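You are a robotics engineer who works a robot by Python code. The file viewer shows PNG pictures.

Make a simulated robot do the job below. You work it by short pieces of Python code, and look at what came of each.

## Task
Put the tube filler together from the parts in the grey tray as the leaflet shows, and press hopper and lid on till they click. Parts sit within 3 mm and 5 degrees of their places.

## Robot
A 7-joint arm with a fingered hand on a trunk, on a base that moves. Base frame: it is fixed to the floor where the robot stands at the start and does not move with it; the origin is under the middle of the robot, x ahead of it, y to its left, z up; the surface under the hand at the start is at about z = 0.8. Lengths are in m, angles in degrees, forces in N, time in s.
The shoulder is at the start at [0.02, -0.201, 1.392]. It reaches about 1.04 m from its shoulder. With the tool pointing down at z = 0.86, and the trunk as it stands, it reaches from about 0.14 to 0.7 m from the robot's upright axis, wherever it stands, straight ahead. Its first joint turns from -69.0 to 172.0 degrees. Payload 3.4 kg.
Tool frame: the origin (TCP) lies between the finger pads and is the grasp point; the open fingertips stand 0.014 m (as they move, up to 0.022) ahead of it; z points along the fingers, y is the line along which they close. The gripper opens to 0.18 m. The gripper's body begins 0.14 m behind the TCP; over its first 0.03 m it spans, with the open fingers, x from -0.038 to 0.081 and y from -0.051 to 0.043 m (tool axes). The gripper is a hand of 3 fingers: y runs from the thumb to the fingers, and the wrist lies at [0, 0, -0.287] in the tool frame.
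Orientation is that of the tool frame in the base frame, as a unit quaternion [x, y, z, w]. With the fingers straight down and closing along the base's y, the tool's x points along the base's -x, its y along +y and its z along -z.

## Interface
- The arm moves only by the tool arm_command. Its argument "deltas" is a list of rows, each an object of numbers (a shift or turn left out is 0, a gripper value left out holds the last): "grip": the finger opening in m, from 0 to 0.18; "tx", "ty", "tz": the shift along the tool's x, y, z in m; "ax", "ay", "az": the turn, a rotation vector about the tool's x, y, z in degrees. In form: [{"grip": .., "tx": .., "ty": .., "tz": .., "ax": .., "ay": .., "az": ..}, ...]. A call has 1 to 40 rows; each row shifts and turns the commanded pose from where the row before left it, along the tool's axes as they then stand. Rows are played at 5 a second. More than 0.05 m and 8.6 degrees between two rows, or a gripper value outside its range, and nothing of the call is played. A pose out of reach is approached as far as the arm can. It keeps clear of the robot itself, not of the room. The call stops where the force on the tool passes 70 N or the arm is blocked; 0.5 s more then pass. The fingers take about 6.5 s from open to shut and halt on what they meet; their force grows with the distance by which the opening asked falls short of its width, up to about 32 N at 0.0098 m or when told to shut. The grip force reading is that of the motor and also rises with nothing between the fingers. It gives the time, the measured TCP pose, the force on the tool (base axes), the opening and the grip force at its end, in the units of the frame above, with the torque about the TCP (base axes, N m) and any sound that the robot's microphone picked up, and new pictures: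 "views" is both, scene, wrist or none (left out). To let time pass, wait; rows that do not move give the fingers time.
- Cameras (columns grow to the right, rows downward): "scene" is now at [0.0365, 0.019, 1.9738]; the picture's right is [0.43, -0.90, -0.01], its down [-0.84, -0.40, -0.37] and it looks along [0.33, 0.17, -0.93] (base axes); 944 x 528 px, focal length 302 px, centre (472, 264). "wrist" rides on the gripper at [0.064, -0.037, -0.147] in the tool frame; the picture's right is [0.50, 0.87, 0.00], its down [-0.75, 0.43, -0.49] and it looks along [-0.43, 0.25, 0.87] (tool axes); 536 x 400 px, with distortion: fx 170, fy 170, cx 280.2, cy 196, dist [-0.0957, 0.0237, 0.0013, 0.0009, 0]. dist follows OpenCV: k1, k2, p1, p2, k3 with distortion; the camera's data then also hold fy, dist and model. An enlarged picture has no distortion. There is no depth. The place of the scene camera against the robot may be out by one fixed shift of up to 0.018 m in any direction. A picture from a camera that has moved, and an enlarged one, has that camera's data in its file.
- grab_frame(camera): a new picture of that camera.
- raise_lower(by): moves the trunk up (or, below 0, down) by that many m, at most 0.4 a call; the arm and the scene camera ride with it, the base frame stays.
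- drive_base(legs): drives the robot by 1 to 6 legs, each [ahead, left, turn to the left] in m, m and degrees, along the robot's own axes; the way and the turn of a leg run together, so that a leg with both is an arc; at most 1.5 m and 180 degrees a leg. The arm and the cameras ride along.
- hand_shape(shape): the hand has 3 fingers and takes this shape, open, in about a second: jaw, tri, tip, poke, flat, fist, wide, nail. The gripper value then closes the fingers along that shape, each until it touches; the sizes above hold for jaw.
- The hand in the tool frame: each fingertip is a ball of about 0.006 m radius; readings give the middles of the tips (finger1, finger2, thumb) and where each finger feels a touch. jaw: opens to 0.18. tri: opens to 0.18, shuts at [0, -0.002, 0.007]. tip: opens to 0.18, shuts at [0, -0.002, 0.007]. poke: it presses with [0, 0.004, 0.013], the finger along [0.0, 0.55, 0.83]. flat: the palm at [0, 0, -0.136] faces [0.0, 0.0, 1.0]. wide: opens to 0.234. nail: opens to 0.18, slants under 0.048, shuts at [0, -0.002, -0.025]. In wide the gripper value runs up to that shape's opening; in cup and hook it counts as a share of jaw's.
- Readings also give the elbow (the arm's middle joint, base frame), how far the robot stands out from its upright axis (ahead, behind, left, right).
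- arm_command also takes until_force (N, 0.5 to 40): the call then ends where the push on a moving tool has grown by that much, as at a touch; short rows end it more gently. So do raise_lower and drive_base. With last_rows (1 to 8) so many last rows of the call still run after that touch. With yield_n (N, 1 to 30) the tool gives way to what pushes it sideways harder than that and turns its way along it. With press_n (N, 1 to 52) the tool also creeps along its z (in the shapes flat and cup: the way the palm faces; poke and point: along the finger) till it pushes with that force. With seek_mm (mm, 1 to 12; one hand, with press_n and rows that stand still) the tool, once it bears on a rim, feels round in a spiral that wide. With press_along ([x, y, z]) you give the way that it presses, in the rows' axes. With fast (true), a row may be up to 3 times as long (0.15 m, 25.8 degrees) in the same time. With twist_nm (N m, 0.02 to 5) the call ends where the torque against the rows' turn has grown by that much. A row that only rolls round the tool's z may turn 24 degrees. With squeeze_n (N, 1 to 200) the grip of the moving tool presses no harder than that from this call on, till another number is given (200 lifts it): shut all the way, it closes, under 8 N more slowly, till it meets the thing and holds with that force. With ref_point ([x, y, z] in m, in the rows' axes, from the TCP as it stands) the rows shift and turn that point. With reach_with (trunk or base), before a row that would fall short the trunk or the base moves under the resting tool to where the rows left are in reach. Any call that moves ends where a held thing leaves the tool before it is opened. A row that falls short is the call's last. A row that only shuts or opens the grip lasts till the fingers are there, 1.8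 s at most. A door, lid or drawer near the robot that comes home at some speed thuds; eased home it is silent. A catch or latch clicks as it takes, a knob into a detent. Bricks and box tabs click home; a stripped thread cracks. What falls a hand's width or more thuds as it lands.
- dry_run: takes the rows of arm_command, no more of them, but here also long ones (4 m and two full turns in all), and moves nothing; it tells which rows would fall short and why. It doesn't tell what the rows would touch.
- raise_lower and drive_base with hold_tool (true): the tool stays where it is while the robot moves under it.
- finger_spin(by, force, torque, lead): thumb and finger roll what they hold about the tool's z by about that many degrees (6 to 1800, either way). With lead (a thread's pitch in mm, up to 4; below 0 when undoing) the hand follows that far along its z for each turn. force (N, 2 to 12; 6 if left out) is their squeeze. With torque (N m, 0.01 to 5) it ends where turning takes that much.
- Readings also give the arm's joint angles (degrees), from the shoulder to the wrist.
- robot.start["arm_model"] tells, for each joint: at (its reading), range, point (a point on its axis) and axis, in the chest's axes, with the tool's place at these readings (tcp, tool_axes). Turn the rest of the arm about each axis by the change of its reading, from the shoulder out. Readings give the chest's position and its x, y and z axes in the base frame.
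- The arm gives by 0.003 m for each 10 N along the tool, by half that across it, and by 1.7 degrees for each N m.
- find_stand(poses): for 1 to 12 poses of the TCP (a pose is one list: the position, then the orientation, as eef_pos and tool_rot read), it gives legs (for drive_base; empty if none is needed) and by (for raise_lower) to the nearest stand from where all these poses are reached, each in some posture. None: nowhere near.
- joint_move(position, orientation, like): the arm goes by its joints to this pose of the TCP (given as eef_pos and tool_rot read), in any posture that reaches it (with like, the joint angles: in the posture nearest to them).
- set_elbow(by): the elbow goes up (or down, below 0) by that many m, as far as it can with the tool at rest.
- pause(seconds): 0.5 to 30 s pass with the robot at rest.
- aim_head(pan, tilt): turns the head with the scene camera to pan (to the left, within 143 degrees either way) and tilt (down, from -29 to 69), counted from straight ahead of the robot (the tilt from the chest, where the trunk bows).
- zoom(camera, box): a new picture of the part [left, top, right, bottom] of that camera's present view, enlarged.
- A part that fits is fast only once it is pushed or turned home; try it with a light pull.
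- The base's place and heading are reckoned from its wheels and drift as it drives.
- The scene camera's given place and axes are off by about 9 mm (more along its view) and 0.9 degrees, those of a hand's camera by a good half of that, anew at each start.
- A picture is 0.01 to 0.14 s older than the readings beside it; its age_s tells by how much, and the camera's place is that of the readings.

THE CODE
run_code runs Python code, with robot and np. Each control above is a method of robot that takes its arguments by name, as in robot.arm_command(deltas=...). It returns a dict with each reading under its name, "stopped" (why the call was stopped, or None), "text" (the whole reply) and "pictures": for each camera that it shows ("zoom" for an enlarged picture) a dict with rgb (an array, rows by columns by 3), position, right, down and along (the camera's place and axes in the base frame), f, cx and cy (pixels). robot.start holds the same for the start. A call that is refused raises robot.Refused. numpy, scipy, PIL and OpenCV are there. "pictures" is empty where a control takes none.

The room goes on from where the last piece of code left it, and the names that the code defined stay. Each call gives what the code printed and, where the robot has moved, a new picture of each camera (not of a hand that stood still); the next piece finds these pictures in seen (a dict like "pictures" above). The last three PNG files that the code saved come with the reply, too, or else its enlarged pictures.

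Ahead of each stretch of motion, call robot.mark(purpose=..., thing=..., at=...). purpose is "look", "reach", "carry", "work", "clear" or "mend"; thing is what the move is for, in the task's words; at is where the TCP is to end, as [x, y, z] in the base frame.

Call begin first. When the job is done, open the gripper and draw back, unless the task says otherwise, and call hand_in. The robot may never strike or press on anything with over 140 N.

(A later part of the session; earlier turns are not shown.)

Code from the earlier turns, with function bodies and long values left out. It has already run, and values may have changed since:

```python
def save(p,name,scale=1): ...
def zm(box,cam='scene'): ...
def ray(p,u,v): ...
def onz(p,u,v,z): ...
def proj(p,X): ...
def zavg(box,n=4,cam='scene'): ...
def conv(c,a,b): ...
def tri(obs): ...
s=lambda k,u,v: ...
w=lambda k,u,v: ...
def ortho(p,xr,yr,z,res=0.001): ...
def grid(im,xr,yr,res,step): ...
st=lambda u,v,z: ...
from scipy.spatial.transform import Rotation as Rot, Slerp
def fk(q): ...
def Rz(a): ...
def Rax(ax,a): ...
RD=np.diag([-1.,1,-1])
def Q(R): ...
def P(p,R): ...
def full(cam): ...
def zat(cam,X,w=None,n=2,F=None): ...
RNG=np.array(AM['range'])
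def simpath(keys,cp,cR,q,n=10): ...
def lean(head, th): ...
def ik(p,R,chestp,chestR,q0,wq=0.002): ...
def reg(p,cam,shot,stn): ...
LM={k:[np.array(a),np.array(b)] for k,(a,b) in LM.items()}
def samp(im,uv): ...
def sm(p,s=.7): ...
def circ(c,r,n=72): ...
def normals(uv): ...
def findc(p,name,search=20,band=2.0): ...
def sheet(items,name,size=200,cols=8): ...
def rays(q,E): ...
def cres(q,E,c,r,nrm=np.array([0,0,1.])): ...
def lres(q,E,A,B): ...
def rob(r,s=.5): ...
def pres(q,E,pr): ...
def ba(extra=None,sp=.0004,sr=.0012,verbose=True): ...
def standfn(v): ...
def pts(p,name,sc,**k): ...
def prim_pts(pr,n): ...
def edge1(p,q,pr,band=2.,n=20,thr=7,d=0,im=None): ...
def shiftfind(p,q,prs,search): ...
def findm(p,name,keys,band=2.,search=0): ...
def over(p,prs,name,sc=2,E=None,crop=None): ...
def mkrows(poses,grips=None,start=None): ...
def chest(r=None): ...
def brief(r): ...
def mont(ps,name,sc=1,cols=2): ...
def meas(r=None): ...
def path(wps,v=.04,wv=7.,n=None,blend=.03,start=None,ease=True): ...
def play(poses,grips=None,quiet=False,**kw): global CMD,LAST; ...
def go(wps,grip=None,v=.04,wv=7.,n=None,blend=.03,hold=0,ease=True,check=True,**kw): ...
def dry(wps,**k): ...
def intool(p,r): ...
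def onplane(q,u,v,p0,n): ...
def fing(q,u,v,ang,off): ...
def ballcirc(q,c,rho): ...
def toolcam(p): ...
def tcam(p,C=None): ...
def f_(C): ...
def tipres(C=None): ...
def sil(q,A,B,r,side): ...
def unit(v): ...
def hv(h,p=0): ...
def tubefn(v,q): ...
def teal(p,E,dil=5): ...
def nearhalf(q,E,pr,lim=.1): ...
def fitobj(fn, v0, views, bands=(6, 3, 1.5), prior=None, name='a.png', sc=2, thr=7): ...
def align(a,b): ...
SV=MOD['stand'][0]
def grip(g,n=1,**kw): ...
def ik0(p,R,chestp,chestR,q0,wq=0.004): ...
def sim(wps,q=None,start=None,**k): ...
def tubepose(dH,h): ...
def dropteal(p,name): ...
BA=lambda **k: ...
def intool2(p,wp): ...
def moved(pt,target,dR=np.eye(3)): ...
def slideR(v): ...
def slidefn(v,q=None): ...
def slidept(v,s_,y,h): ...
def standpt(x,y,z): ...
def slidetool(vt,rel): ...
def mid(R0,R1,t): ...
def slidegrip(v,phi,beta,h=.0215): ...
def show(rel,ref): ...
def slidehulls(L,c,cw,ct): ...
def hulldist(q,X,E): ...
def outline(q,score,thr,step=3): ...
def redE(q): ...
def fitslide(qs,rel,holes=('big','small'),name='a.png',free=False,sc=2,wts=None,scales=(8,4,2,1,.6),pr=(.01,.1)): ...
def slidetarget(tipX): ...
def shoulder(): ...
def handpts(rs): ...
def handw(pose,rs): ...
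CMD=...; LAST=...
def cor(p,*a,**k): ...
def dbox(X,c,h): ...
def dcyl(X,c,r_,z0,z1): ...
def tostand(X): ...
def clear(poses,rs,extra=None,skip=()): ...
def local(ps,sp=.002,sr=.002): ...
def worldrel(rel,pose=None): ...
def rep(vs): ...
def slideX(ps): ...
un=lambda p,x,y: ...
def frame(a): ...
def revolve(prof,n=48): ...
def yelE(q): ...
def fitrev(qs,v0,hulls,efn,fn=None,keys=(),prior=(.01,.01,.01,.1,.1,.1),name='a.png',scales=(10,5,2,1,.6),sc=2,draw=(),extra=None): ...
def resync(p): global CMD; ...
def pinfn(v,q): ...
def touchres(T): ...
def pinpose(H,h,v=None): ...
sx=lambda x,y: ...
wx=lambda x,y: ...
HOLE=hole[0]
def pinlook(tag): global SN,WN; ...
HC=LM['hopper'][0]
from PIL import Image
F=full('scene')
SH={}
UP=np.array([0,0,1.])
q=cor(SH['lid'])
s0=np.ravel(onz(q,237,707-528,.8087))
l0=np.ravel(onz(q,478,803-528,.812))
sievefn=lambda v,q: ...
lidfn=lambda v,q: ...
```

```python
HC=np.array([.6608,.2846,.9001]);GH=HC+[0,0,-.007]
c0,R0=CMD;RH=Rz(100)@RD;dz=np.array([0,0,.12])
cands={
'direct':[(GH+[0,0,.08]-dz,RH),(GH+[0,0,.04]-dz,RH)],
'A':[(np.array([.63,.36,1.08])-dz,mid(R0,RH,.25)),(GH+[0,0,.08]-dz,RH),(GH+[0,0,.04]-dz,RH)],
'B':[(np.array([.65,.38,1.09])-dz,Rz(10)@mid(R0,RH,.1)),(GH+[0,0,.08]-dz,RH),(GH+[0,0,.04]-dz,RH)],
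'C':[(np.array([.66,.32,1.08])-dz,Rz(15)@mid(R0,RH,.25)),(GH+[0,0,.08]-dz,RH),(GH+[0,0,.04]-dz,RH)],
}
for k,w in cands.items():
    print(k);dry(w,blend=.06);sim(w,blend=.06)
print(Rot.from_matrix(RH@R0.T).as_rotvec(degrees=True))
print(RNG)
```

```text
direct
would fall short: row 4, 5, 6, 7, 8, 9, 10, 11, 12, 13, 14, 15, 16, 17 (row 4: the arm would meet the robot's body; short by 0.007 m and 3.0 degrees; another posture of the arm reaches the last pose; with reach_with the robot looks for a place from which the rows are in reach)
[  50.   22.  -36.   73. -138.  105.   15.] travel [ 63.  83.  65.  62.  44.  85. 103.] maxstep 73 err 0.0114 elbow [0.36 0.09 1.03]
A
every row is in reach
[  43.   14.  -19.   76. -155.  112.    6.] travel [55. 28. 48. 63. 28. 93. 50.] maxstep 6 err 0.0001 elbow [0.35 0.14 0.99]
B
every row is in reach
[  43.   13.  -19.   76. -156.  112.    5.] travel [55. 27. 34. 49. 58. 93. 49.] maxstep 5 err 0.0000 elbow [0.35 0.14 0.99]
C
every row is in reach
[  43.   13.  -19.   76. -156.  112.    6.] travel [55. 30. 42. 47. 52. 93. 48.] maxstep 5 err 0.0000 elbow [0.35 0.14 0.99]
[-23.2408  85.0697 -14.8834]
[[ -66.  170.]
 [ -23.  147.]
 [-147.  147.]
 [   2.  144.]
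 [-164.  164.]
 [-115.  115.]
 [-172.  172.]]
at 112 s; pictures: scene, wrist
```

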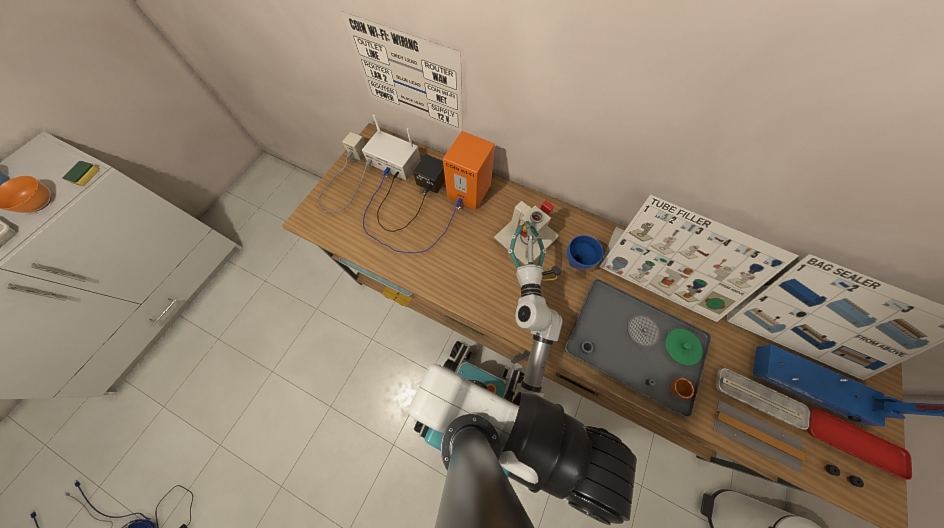

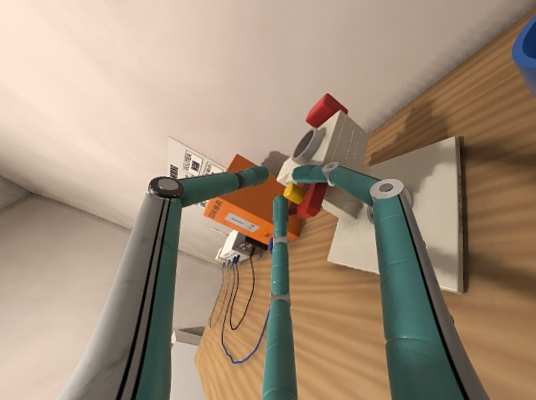

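```python
print(LAST['text'])
for d in (.12,.17):
    dz=np.array([0,0,d]);print('dz',d)
    w=[(np.array([.63,.36,1.08+(d-.12)*.7])-dz,mid(R0,RH,.25)),(GH+[0,0,.08]-dz,RH),(GH-dz,RH)]
    dry(w,blend=.06);q_=sim(w,blend=.06)
    w2=[(GH+[0,0,.19]-dz,RH),(np.array([.669,.479,1.085])-dz,RH),(np.array([.669,.479,1.05])-dz,RH)]
    q_=sim(w2,q_,w[-1]);dry(w+w2)
    w3=[(np.array([.669,.479,1.10])-dz,RH),(np.array([.515,.004,.92])-dz,RH),(np.array([.515,.004,.825])-dz,RH)]
    q_=sim(w3,q_,w2[-1])
    q_=sim(w3[::-1][1:]+[w2[-1]],q_,w3[-1])
cp,cR=chest();qa=np.array(LAST['joint angles'])
qb=np.array([70,25,-75,68,-108,85,25.])
for _ in range(4): qb,er=ik0(GH+[0,0,.09],RH,cp+[0,0,.12],cR,qb)
print(qb.round())
for t in np.linspace(0,1,9):
    p,R,_=fk(qa+(qb-qa)*t);print((cR@p+cp+[0,0,.12]).round(3),(cR@R)[:,2].round(2))
```

```text
time: 112.3
eef_pos: [0.6078, 0.4926, 0.9724]
tool_rot: [0.62, -0.369, 0.394, -0.57]
ft_force: [-0.9, 0.0, -0.1]
wrist_torque: [0.0, 0.0, 0.0]
finger_gap: 0.0247
finger_force: 0.0
shape: jaw
fingertips: [[0.0156, 0.0108, 0.0068], [-0.0163, 0.009, 0.0073], [0.0005, -0.0193, 0.0079]]
joint angles: [-10.7, -6.1, -13.5, 118.0, -149.6, 24.4, -41.5]
elbow: [0.0245, 0.262, 0.8717]
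joints allow a turn about the tool's z of: [10.0, -150.0]
trunk travel left (down, up): [-0.358, 0.184]
robot x, y, heading: [0.0456, 0.4169, -0.0]
stands out: [0.586, 0.271, 0.266, 0.268]
chest position: [0.0577, 0.4154, 1.2533]
chest axes: [[0.9995, 0.0009, -0.0328], [-0.0008, 1.0, 0.002], [0.0328, -0.002, 0.9995]]
head pan, tilt: [25.7, 68.1]
dz 0.12
every row is in reach
[  41.   13.  -19.   73. -156.  107.    5.] travel [58. 28. 48. 66. 29. 98. 51.] maxstep 6 err 0.0001 elbow [0.34 0.14 0.98]
[  69.    3.  -48.   61. -132.  109.   31.] travel [31. 33. 30. 21. 38. 14. 27.] maxstep 6 err 0.0000 elbow [0.44 0.22 1.12]
every row is in reach
[  25.   59.  -35.   84. -117.   80.    1.] travel [49. 66. 19. 46. 24. 41. 32.] maxstep 3 err 0.0000 elbow [ 0.18 -0.1   1.07]
[  69.    3.  -48.   61. -132.  109.   31.] travel [50. 66. 19. 46. 24. 41. 32.] maxstep 3 err 0.0000 elbow [0.44 0.22 1.12]
dz 0.17
every row is in reach
[  37.    9.  -14.   70. -164.  103.   -0.] travel [51. 21. 42. 66. 16. 97. 42.] maxstep 6 err 0.0001 elbow [0.32 0.17 0.96]
[  61.    1.  -41.   61. -143.  108.   26.] travel [27. 33. 28. 24. 37. 19. 27.] maxstep 6 err 0.0000 elbow [0.42 0.24 1.08]
every row is in reach
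[  18.   51.  -24.   79. -126.   80.   -4.] travel [49. 61. 22. 47. 26. 41. 33.] maxstep 3 err 0.0000 elbow [ 0.17 -0.07  1.02]
[  61.    1.  -41.   61. -143.  108.   26.] travel [48. 61. 22. 47. 26. 41. 33.] maxstep 3 err 0.0000 elbow [0.42 0.24 1.08]
[  73.   33.  -74.   73. -106.   91.   28.]
[0.607 0.499 1.096] [ 0.91  0.42 -0.04]
[0.601 0.588 1.094] [ 0.76  0.64 -0.1 ]
[0.584 0.647 1.071] [ 0.59  0.78 -0.22]
[0.569 0.668 1.031] [ 0.42  0.81 -0.4 ]
[0.568 0.647 0.985] [ 0.29  0.75 -0.59]
[0.583 0.589 0.947] [ 0.2   0.6  -0.77]
[0.61  0.502 0.93 ] [ 0.13  0.4  -0.91]
[0.64  0.396 0.942] [ 0.07  0.19 -0.98]
[0.661 0.285 0.983] [ 0. -0. -1.]
at 112 s; pictures: scene, wrist
```

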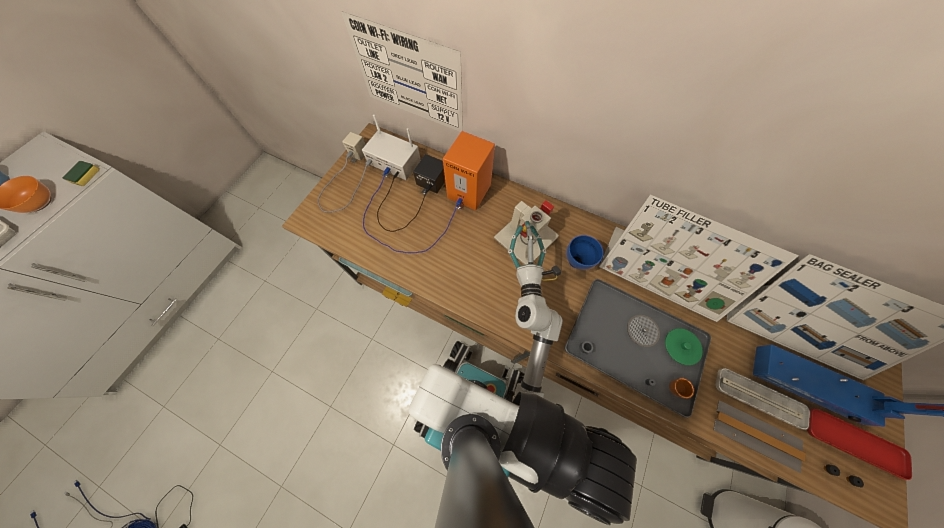

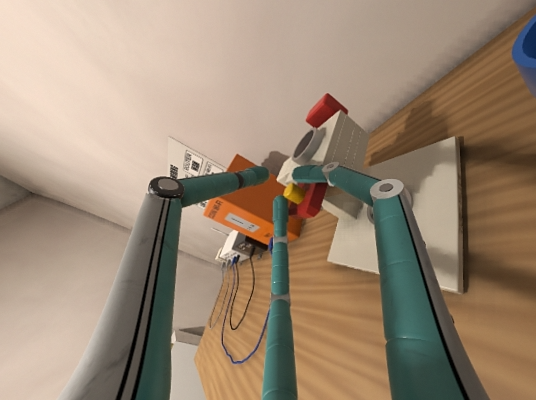

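```python
for d in ([0,0,0],[.003,0,.003],[-.003,0,.003],[0,0,.01],[0,0,.02]): clear([(c0+d,R0)],.0185)
dz=np.array([0,0,.12])
wH=[(np.array([.635,.36,1.07]),mid(R0,RH,.27)),(GH+[0,0,.075],RH),(GH+[0,0,.04],RH)]
dry([(p-dz,R) for p,R in wH],blend=.06)
ps=path(wH,blend=.06,start=(c0+dz,R0));print(len(ps));clear(ps,.08)
```

```text
clearance mm {'head': 4.5, 'column': 50.9, 'collar': 19.9, 'wall': 264.8, 'leaflet': 258.9, 'hopper': 104.3, 'table': 132.4, 'sealer': 707.4, 'slide': 3.8, 'pin': 3.0}
clearance mm {'head': 3.4, 'column': 48.3, 'collar': 16.9, 'wall': 261.8, 'leaflet': 258.3, 'hopper': 104.1, 'table': 135.4, 'sealer': 707.2, 'slide': 5.7, 'pin': 1.7}
clearance mm {'head': 8.4, 'column': 54.0, 'collar': 22.9, 'wall': 267.8, 'leaflet': 261.4, 'hopper': 107.3, 'table': 135.4, 'sealer': 708.6, 'slide': 7.7, 'pin': 3.5}
clearance mm {'head': 9.9, 'column': 52.7, 'collar': 20.9, 'wall': 264.8, 'leaflet': 262.1, 'hopper': 109.0, 'table': 142.4, 'sealer': 709.0, 'slide': 13.2, 'pin': 5.8}
clearance mm {'head': 17.6, 'column': 56.0, 'collar': 25.0, 'wall': 264.8, 'leaflet': 265.4, 'hopper': 114.4, 'table': 152.4, 'sealer': 710.8, 'slide': 22.6, 'pin': 12.9}
every row is in reach
17
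clearance mm {'head': 75.0, 'column': 105.8, 'collar': 80.8, 'wall': 142.2, 'leaflet': 87.3, 'hopper': 28.9, 'table': 119.6, 'sealer': 549.4, 'slide': 82.8, 'pin': 69.7}
at 112 s; pictures: scene, wrist
```

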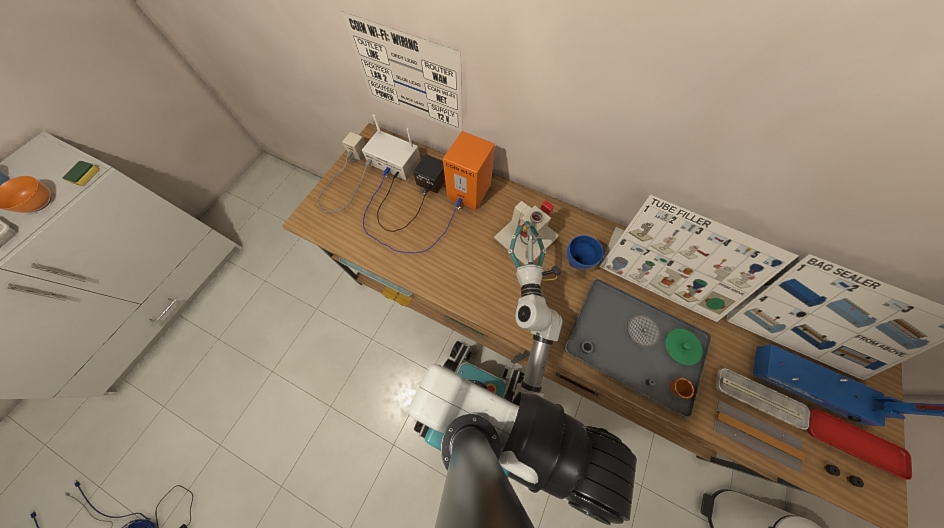

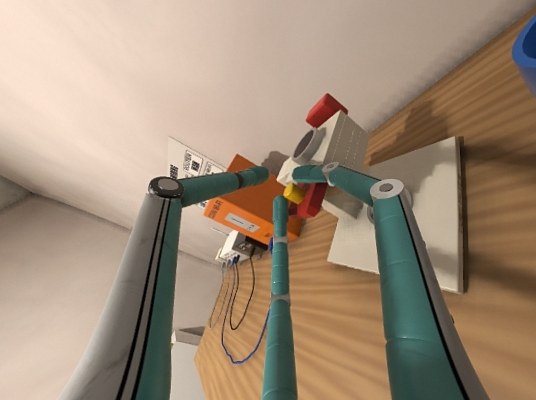

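```python
robot.mark(purpose='clear',thing='pin',at=(c0+dz).tolist())
r=robot.raise_lower(by=.12);LAST=r;CMD=list(meas(r));brief(r)
robot.mark(purpose='reach',thing='hopper',at=GH.tolist())
r=go(wH,grip=.14,blend=.06,n=20)
```

```text
time: 114.3
eef_pos: [0.6077, 0.4921, 1.0928]
tool_rot: [0.621, -0.366, 0.396, -0.569]
ft_force: [0.2, -0.7, -0.7]
wrist_torque: [-0.02, 0.02, 0.05]
finger_gap: 0.0247
finger_force: 0.0
fingertips: [[0.0156, 0.0108, 0.0068], [-0.0163, 0.009, 0.0073], [0.0005, -0.0193, 0.0079]]
joint angles: [-11.1, -6.1, -13.3, 116.5, -149.2, 24.2, -42.0]
elbow: [0.0245, 0.264, 0.9897]
robot x, y, heading: [0.0455, 0.4169, -0.0]
chest position: [0.0474, 0.4146, 1.3723]
time: 118.7
eef_pos: [0.6614, 0.2849, 0.9321]
tool_rot: [0.768, -0.641, -0.001, -0.003]
ft_force: [1.4, 0.6, -0.5]
wrist_torque: [0.0, 0.01, 0.0]
finger_gap: 0.1398
finger_force: 0.1
fingertips: [[0.0655, 0.0381, 0.0073], [-0.0657, 0.0384, 0.0072], [0.0001, -0.0759, 0.0075]]
joint angles: [48.2, 19.6, -33.5, 72.3, -141.5, 106.1, 13.9]
elbow: [0.357, 0.1051, 1.1466]
joints allow a turn about the tool's z of: [170.0, -190.0]
robot x, y, heading: [0.0456, 0.4169, -0.0]
chest position: [0.0504, 0.4131, 1.3721]
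stopped: None | meas-cmd mm [ 0.6  0.3 -1. ] deg [ 0.34 -0.13  0.3 ]
at 119 s; pictures: scene, wrist
```

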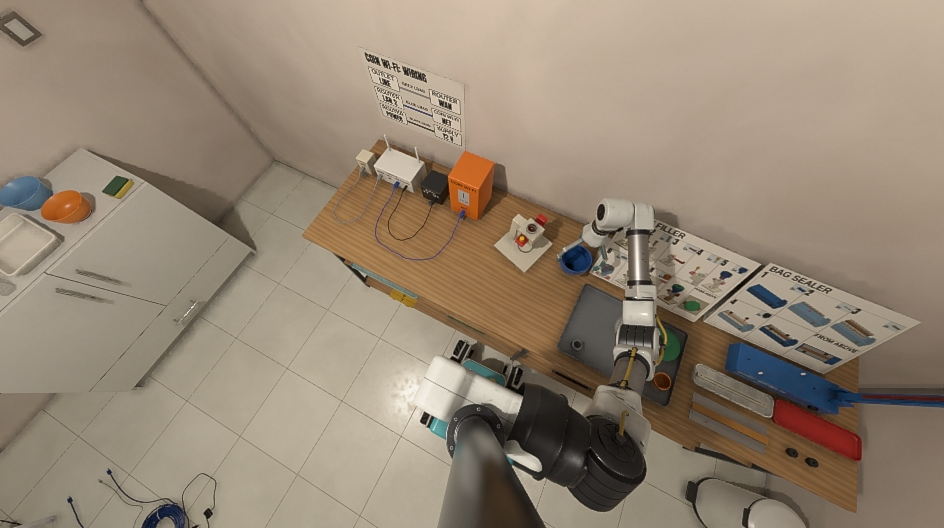

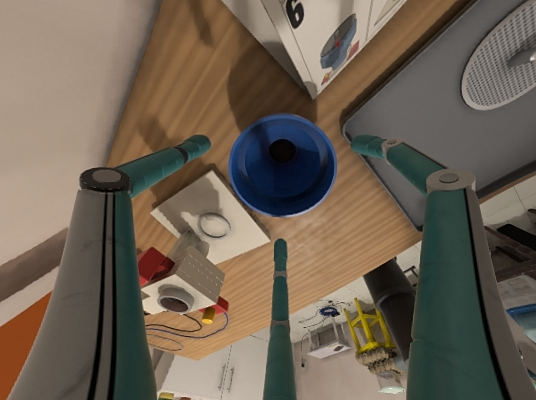

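```python
wz=reg(zat('wrist',HC,190,3),'wrist','wH',2)
ZT=np.array([0,0,1.])
def hopfn(v,q):
    n=unit(np.array([v[3],v[4],1.]));c=np.array(v[:3])
    return {'i':('c',c,.0548,n),'o':('c',c,.0579,n),'n':('c',c+n*.0995,v[5],n),'nt':('c',c+n*v[6],v[7],n)}
ht=CMD[1].T@(HC-CMD[0]);print(ht)
HV0=fitobj(hopfn,[*ht,0,0,.0215,.075,.0215],[(tcam(wz),['i','o','n>'])],prior=[.05,.05,.05,.003,.003,.003,.003,.003],sc=3)
Image.fromarray(np.clip((wz['rgb']/255.)**.5*255,0,255).astype('uint8')).resize((1340,1000),Image.LANCZOS).save('b.png')
ss=reg(zat('scene',[.669,.46,.9],None,3),'scene','sI',2)
findm(ss,'stand',['tF','tR','tB','tL','ci','co'],2.,10); local([ss])
over(ss,[standfn(SV)[k] for k in ['tF','tR','tB','tL','ci','co','ri','ro']]+[('c',HOLE+[0,0,.016],.008,UP)],'c.png',2)
```

```text
[0.    0.    0.033]
fit [0.0018 0.0014 0.0318 0.0015 0.0019 0.0214 0.075  0.0215] sd [0.0001 0.0001 0.0002 0.0022 0.0019 0.0002 0.003  0.003 ] med 0.15
sI [ 0.  -0.5  0.9  0.2  0.2 -0. ] med 0.17
at 119 s; pictures: a.png, b.png, c.png
```

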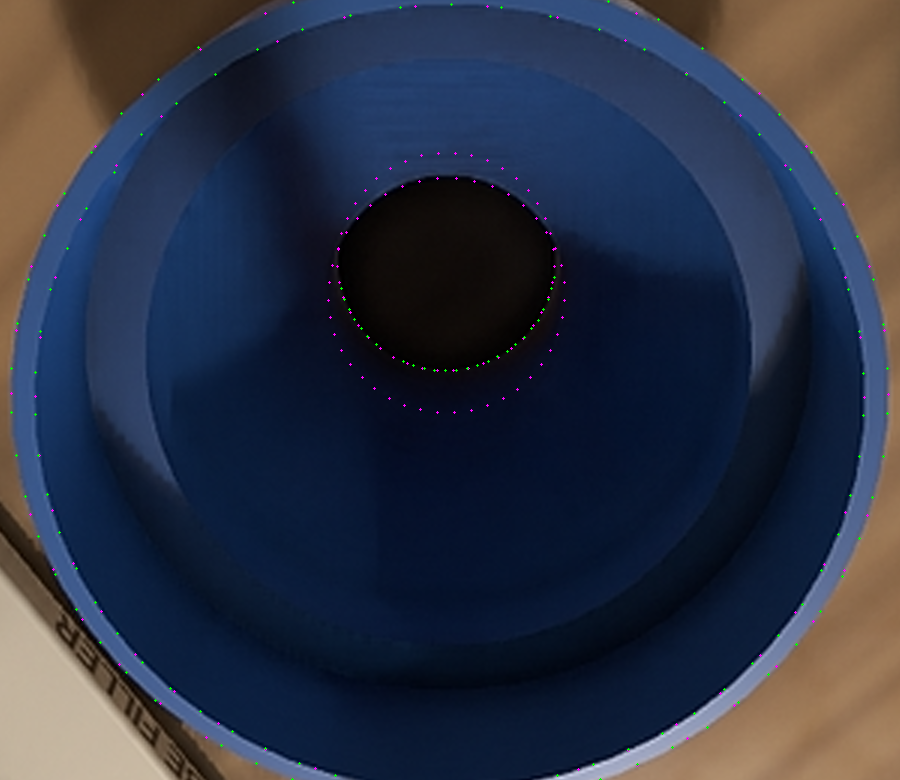

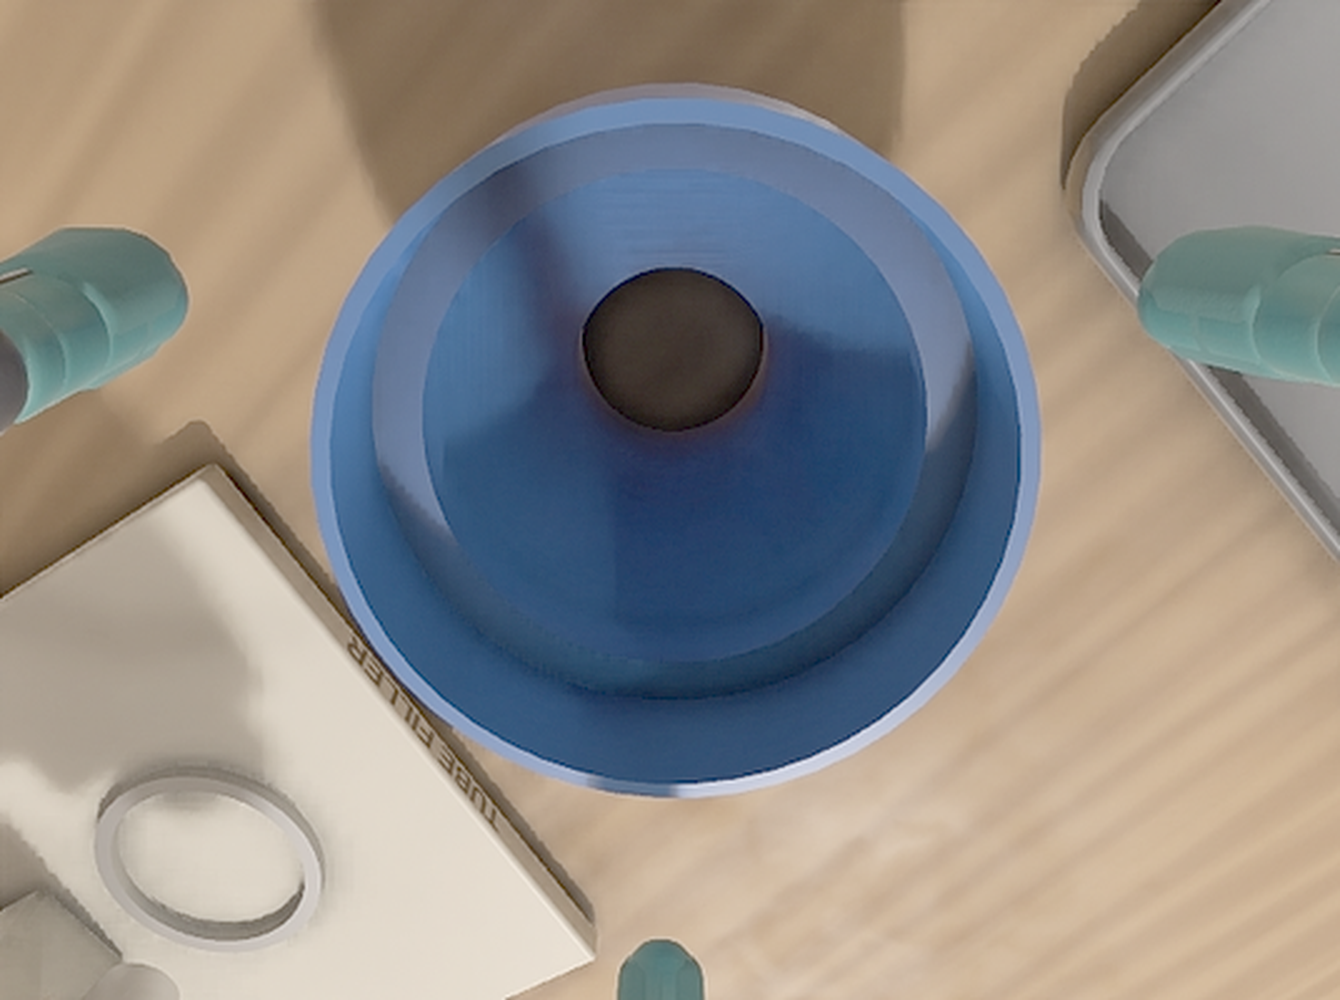

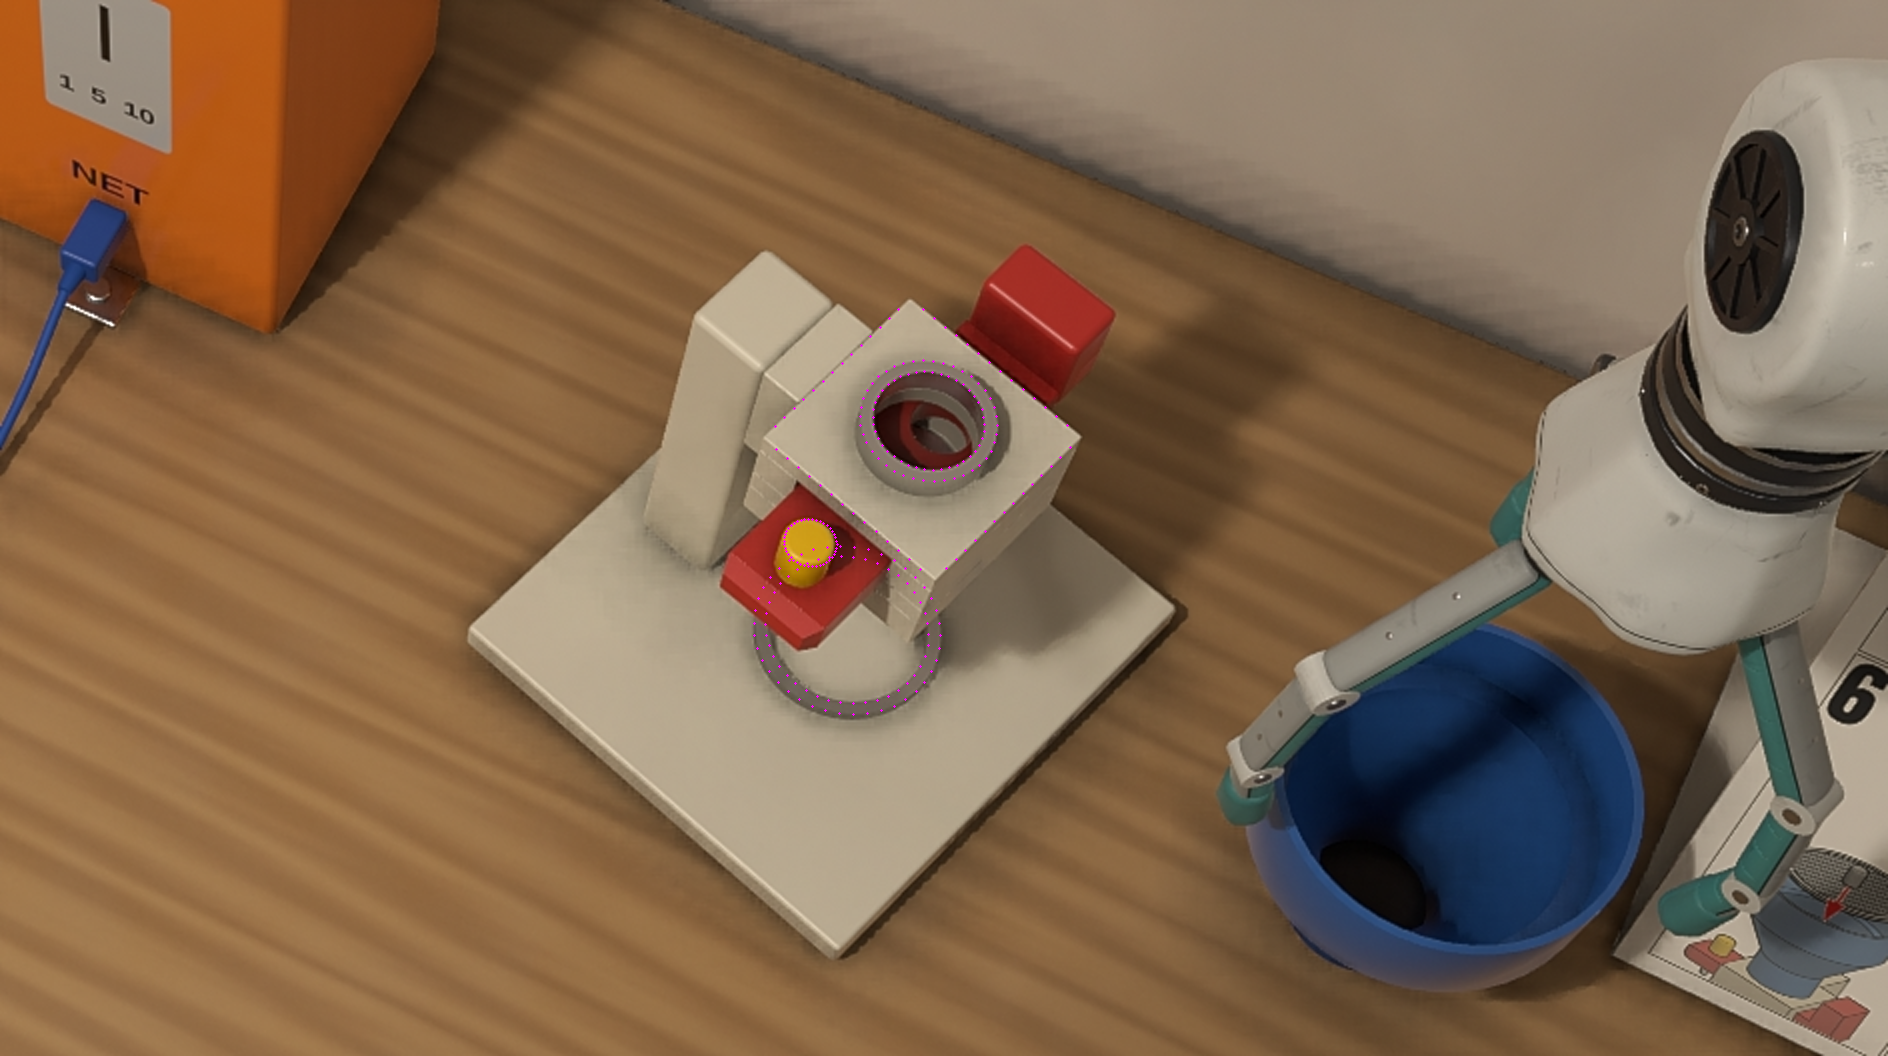

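```python
G=CMD[0]+CMD[1]@np.array([.0016,.0012,.0318+.006])
robot.mark(purpose='reach',thing='hopper',at=G.tolist())
r=go([(G,RH)],grip=.128,v=.012,quiet=True);print(r['stopped'],r['ft_force'],r['finger_gap'],r['finger_force'])
if not r['stopped'] and r['finger_force']<1:
    r=grip(0.0,2,squeeze_n=24)
```

```text
None [0.1, 0.5, 0.0] 0.1295 0.0
time: 122.7
eef_pos: [0.659, 0.2838, 0.8941]
tool_rot: [0.768, -0.641, -0.001, -0.003]
ft_force: [0.1, 1.2, -0.4]
mean force: [0.12, 0.13, -0.03]
wrist_torque: [-0.01, 0.03, 0.0]
finger_gap: 0.1065
finger_force: 24.2
fingertips: [[0.053, 0.0317, 0.0067], [-0.0509, 0.0311, 0.007], [0.0003, -0.059, 0.0071]]
touch: [[0.0501, 0.0301, 0.0065], [-0.0494, 0.0292, 0.0073], [-0.0008, -0.0556, 0.0074]]
joint angles: [48.9, 22.0, -40.9, 68.9, -136.5, 98.9, 15.7]
elbow: [0.3593, 0.0942, 1.1524]
joints allow a turn about the tool's z of: [170.0, -190.0]
robot x, y, heading: [0.0456, 0.4169, -0.0]
chest position: [0.0505, 0.4128, 1.3733]
stopped: None | meas-cmd mm [-0.9  1.  -1.2] deg [ 0.34 -0.13  0.3 ]
at 123 s; pictures: scene, wrist
```

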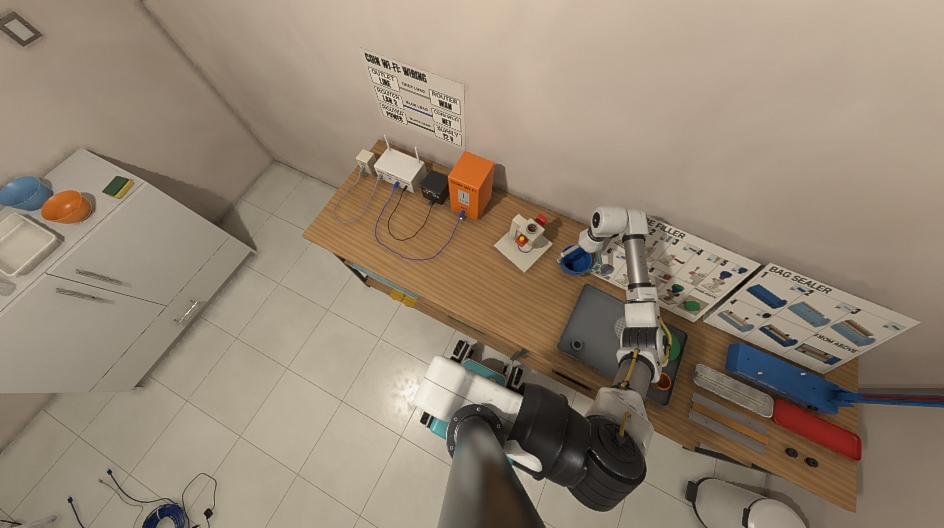

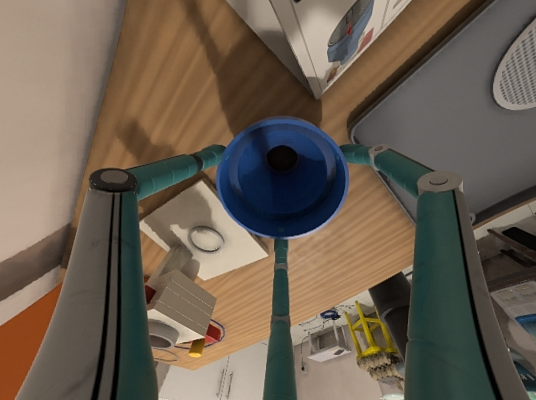

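```python
WB=None
def wzoom(Xt,w,n=3):
    F=full('wrist');p,R=toolcam(F);return zat('wrist',p+R@np.array(Xt),w,n,F)
wz=wzoom([0,0,0],210)
HV1=fitobj(hopfn,[0,0.002,-.006,0,0,.0214,.075,.0215],[(tcam(wz),['i','o','n>'])],prior=[.05,.05,.05,.05,.05,.0001,.003,.003],sc=2)
def hoppts(v):
    n=unit(np.array([v[3],v[4],1.]));A=align(ZT,n);o=[]
    for z,r_ in ((0,.058),(.033,.058),(.054,.042),(.075,.026),(.0995,.026)):
        o+= [np.array(v[:3])+A@(hv(a)*r_+[0,0,z]) for a in range(0,360,10)]
    return np.array(o)
AX=np.array([SV[0],SV[1],0]);print(AX,SV)
def hoppose(v,zneck,R=None):
    R=CMD[1] if R is None else R;n=unit(np.array([v[3],v[4],1.]));R=align(R@n,-UP)@R
    return AX+[0,0,zneck]-R@(np.array(v[:3])+n*.0995),R
pT,RT=hoppose(HV1,.975);print(pT,Rot.from_matrix(RT@RH.T).as_rotvec(degrees=True))
c0=CMD[0]
wC=[(c0+[0,0,.05],RH),(np.array([.662,.35,1.09]),RT),(pT+[0,0,.026],RT),(pT,RT)]
dry(wC,v=.03,blend=.03);sim(wC);ps=path(wC,v=.03,blend=.03);print(len(ps));clear(ps,.06,hoppts(HV1),skip=('hopper',));clear(ps[:-4],.06,hoppts(HV1),skip=('hopper',))
```

```text
fit [ 0.001   0.0012 -0.0056  0.0024  0.0003  0.0214  0.075   0.0215] sd [0.0001 0.0001 0.0001 0.0022 0.002  0.0001 0.003  0.003 ] med 0.12
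[0.6691 0.4794 0.    ] [ 0.6691  0.4794  0.9565 -0.3349  0.035   0.0347  0.0073  0.0207  0.0309  0.0443  0.0194  0.0105  0.0171  0.021   0.1369  0.028   0.0321]
[0.6701 0.4806 1.0689] [ 0.1397  0.0092 -0.    ]
every row is in reach
[  69.    2.  -47.   58. -133.  110.   30.] travel [23. 22.  9. 20. 13. 21. 15.] maxstep 2 err 0.0000 elbow [0.44 0.23 1.25]
16
clearance mm {'head': 18.5, 'column': 20.6, 'collar': 9.5, 'wall': 143.5, 'leaflet': 36.7, 'table': 9.1, 'sealer': 557.3, 'slide': 21.6, 'pin': 24.4}
clearance mm {'head': 42.7, 'column': 69.9, 'collar': 32.3, 'wall': 146.4, 'leaflet': 36.7, 'table': 9.1, 'sealer': 557.3, 'slide': 34.3, 'pin': 59.7}
at 123 s; pictures: scene, wrist, a.png
```

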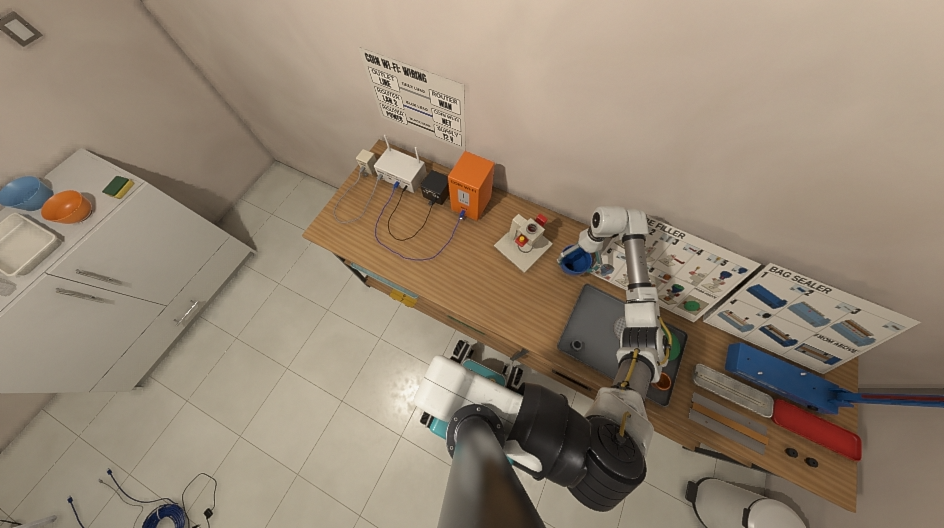

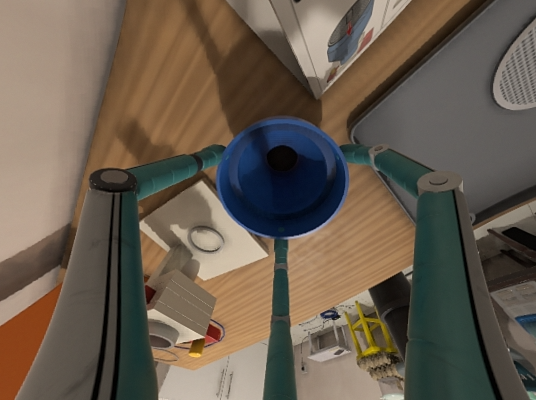

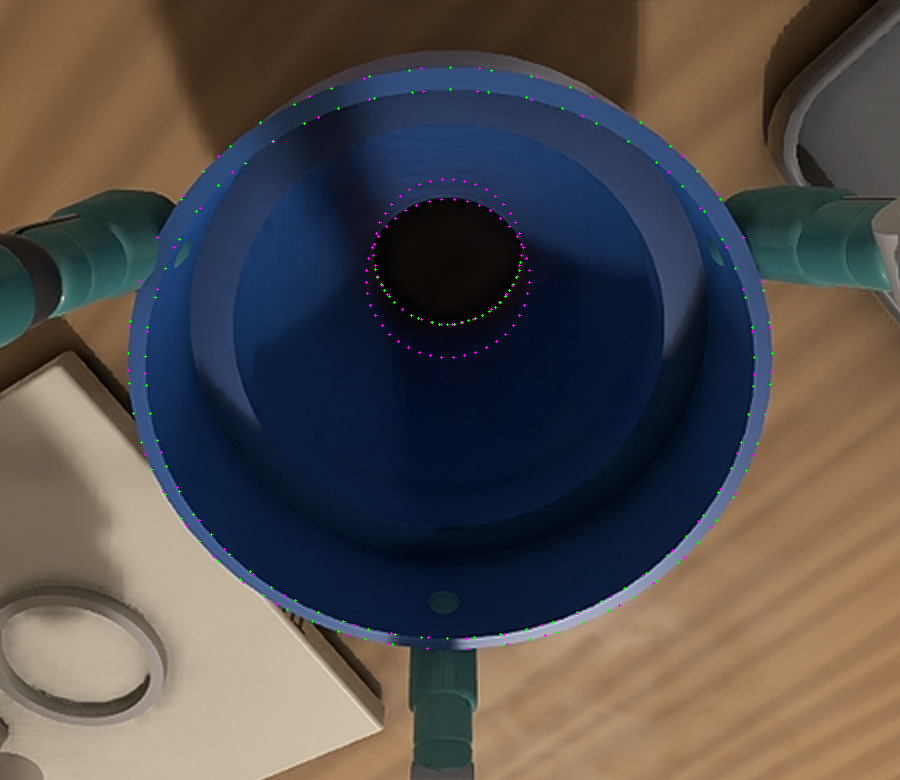

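```python
robot.mark(purpose='carry',thing='hopper',at=(pT-[0,0,.018]).tolist())
r=go(wC,v=.03,blend=.03)
wz=wzoom([0,0,0],210)
HV2=fitobj(hopfn,HV1,[(tcam(wz),['i','o'])],prior=[.05,.05,.05,.05,.05,.0001,.003,.003],sc=2)
w2=wzoom([0,0,.095],90);Image.fromarray(np.clip((w2['rgb']/255.)**.6*255,0,255).astype('uint8')).resize((1340,1000),Image.LANCZOS).save('b.png')
ss=reg(zat('scene',[.669,.479,.95],None,3),'scene','sJ',2)
over(ss,[standfn(SV)[k] for k in ['tF','tR','tB','tL','ci','co','ri','ro']],'c.png',2)
```

```text
time: 126.9
eef_pos: [0.6714, 0.481, 1.0696]
tool_rot: [0.768, -0.641, -0.001, -0.003]
ft_force: [-0.6, 0.9, -1.0]
wrist_torque: [-0.02, 0.0, -0.02]
finger_gap: 0.1058
finger_force: 23.7
fingertips: [[0.0535, 0.0333, 0.0065], [-0.0509, 0.0311, 0.007], [0.0003, -0.059, 0.0071]]
touch: [[0.0497, 0.0316, 0.0075], [-0.0487, 0.0303, 0.0072], [-0.0001, -0.0555, 0.007]]
joint angles: [78.4, 6.2, -67.2, 56.4, -112.0, 100.4, 35.6]
elbow: [0.4453, 0.2033, 1.3047]
joints allow a turn about the tool's z of: [140.0, -200.0]
robot x, y, heading: [0.0456, 0.4168, -0.0]
chest position: [0.0504, 0.415, 1.3719]
stopped: None | meas-cmd mm [1.3 0.4 0.7] deg [ 0.2  -0.14  0.3 ]
fit [ 0.0011  0.0017 -0.0057  0.0016 -0.0016  0.0214  0.075   0.0215] sd [0.0001 0.0001 0.0002 0.004  0.0038 0.0001 0.003  0.003 ] med 0.13
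at 127 s; pictures: scene, wrist, a.png, b.png, c.png
```

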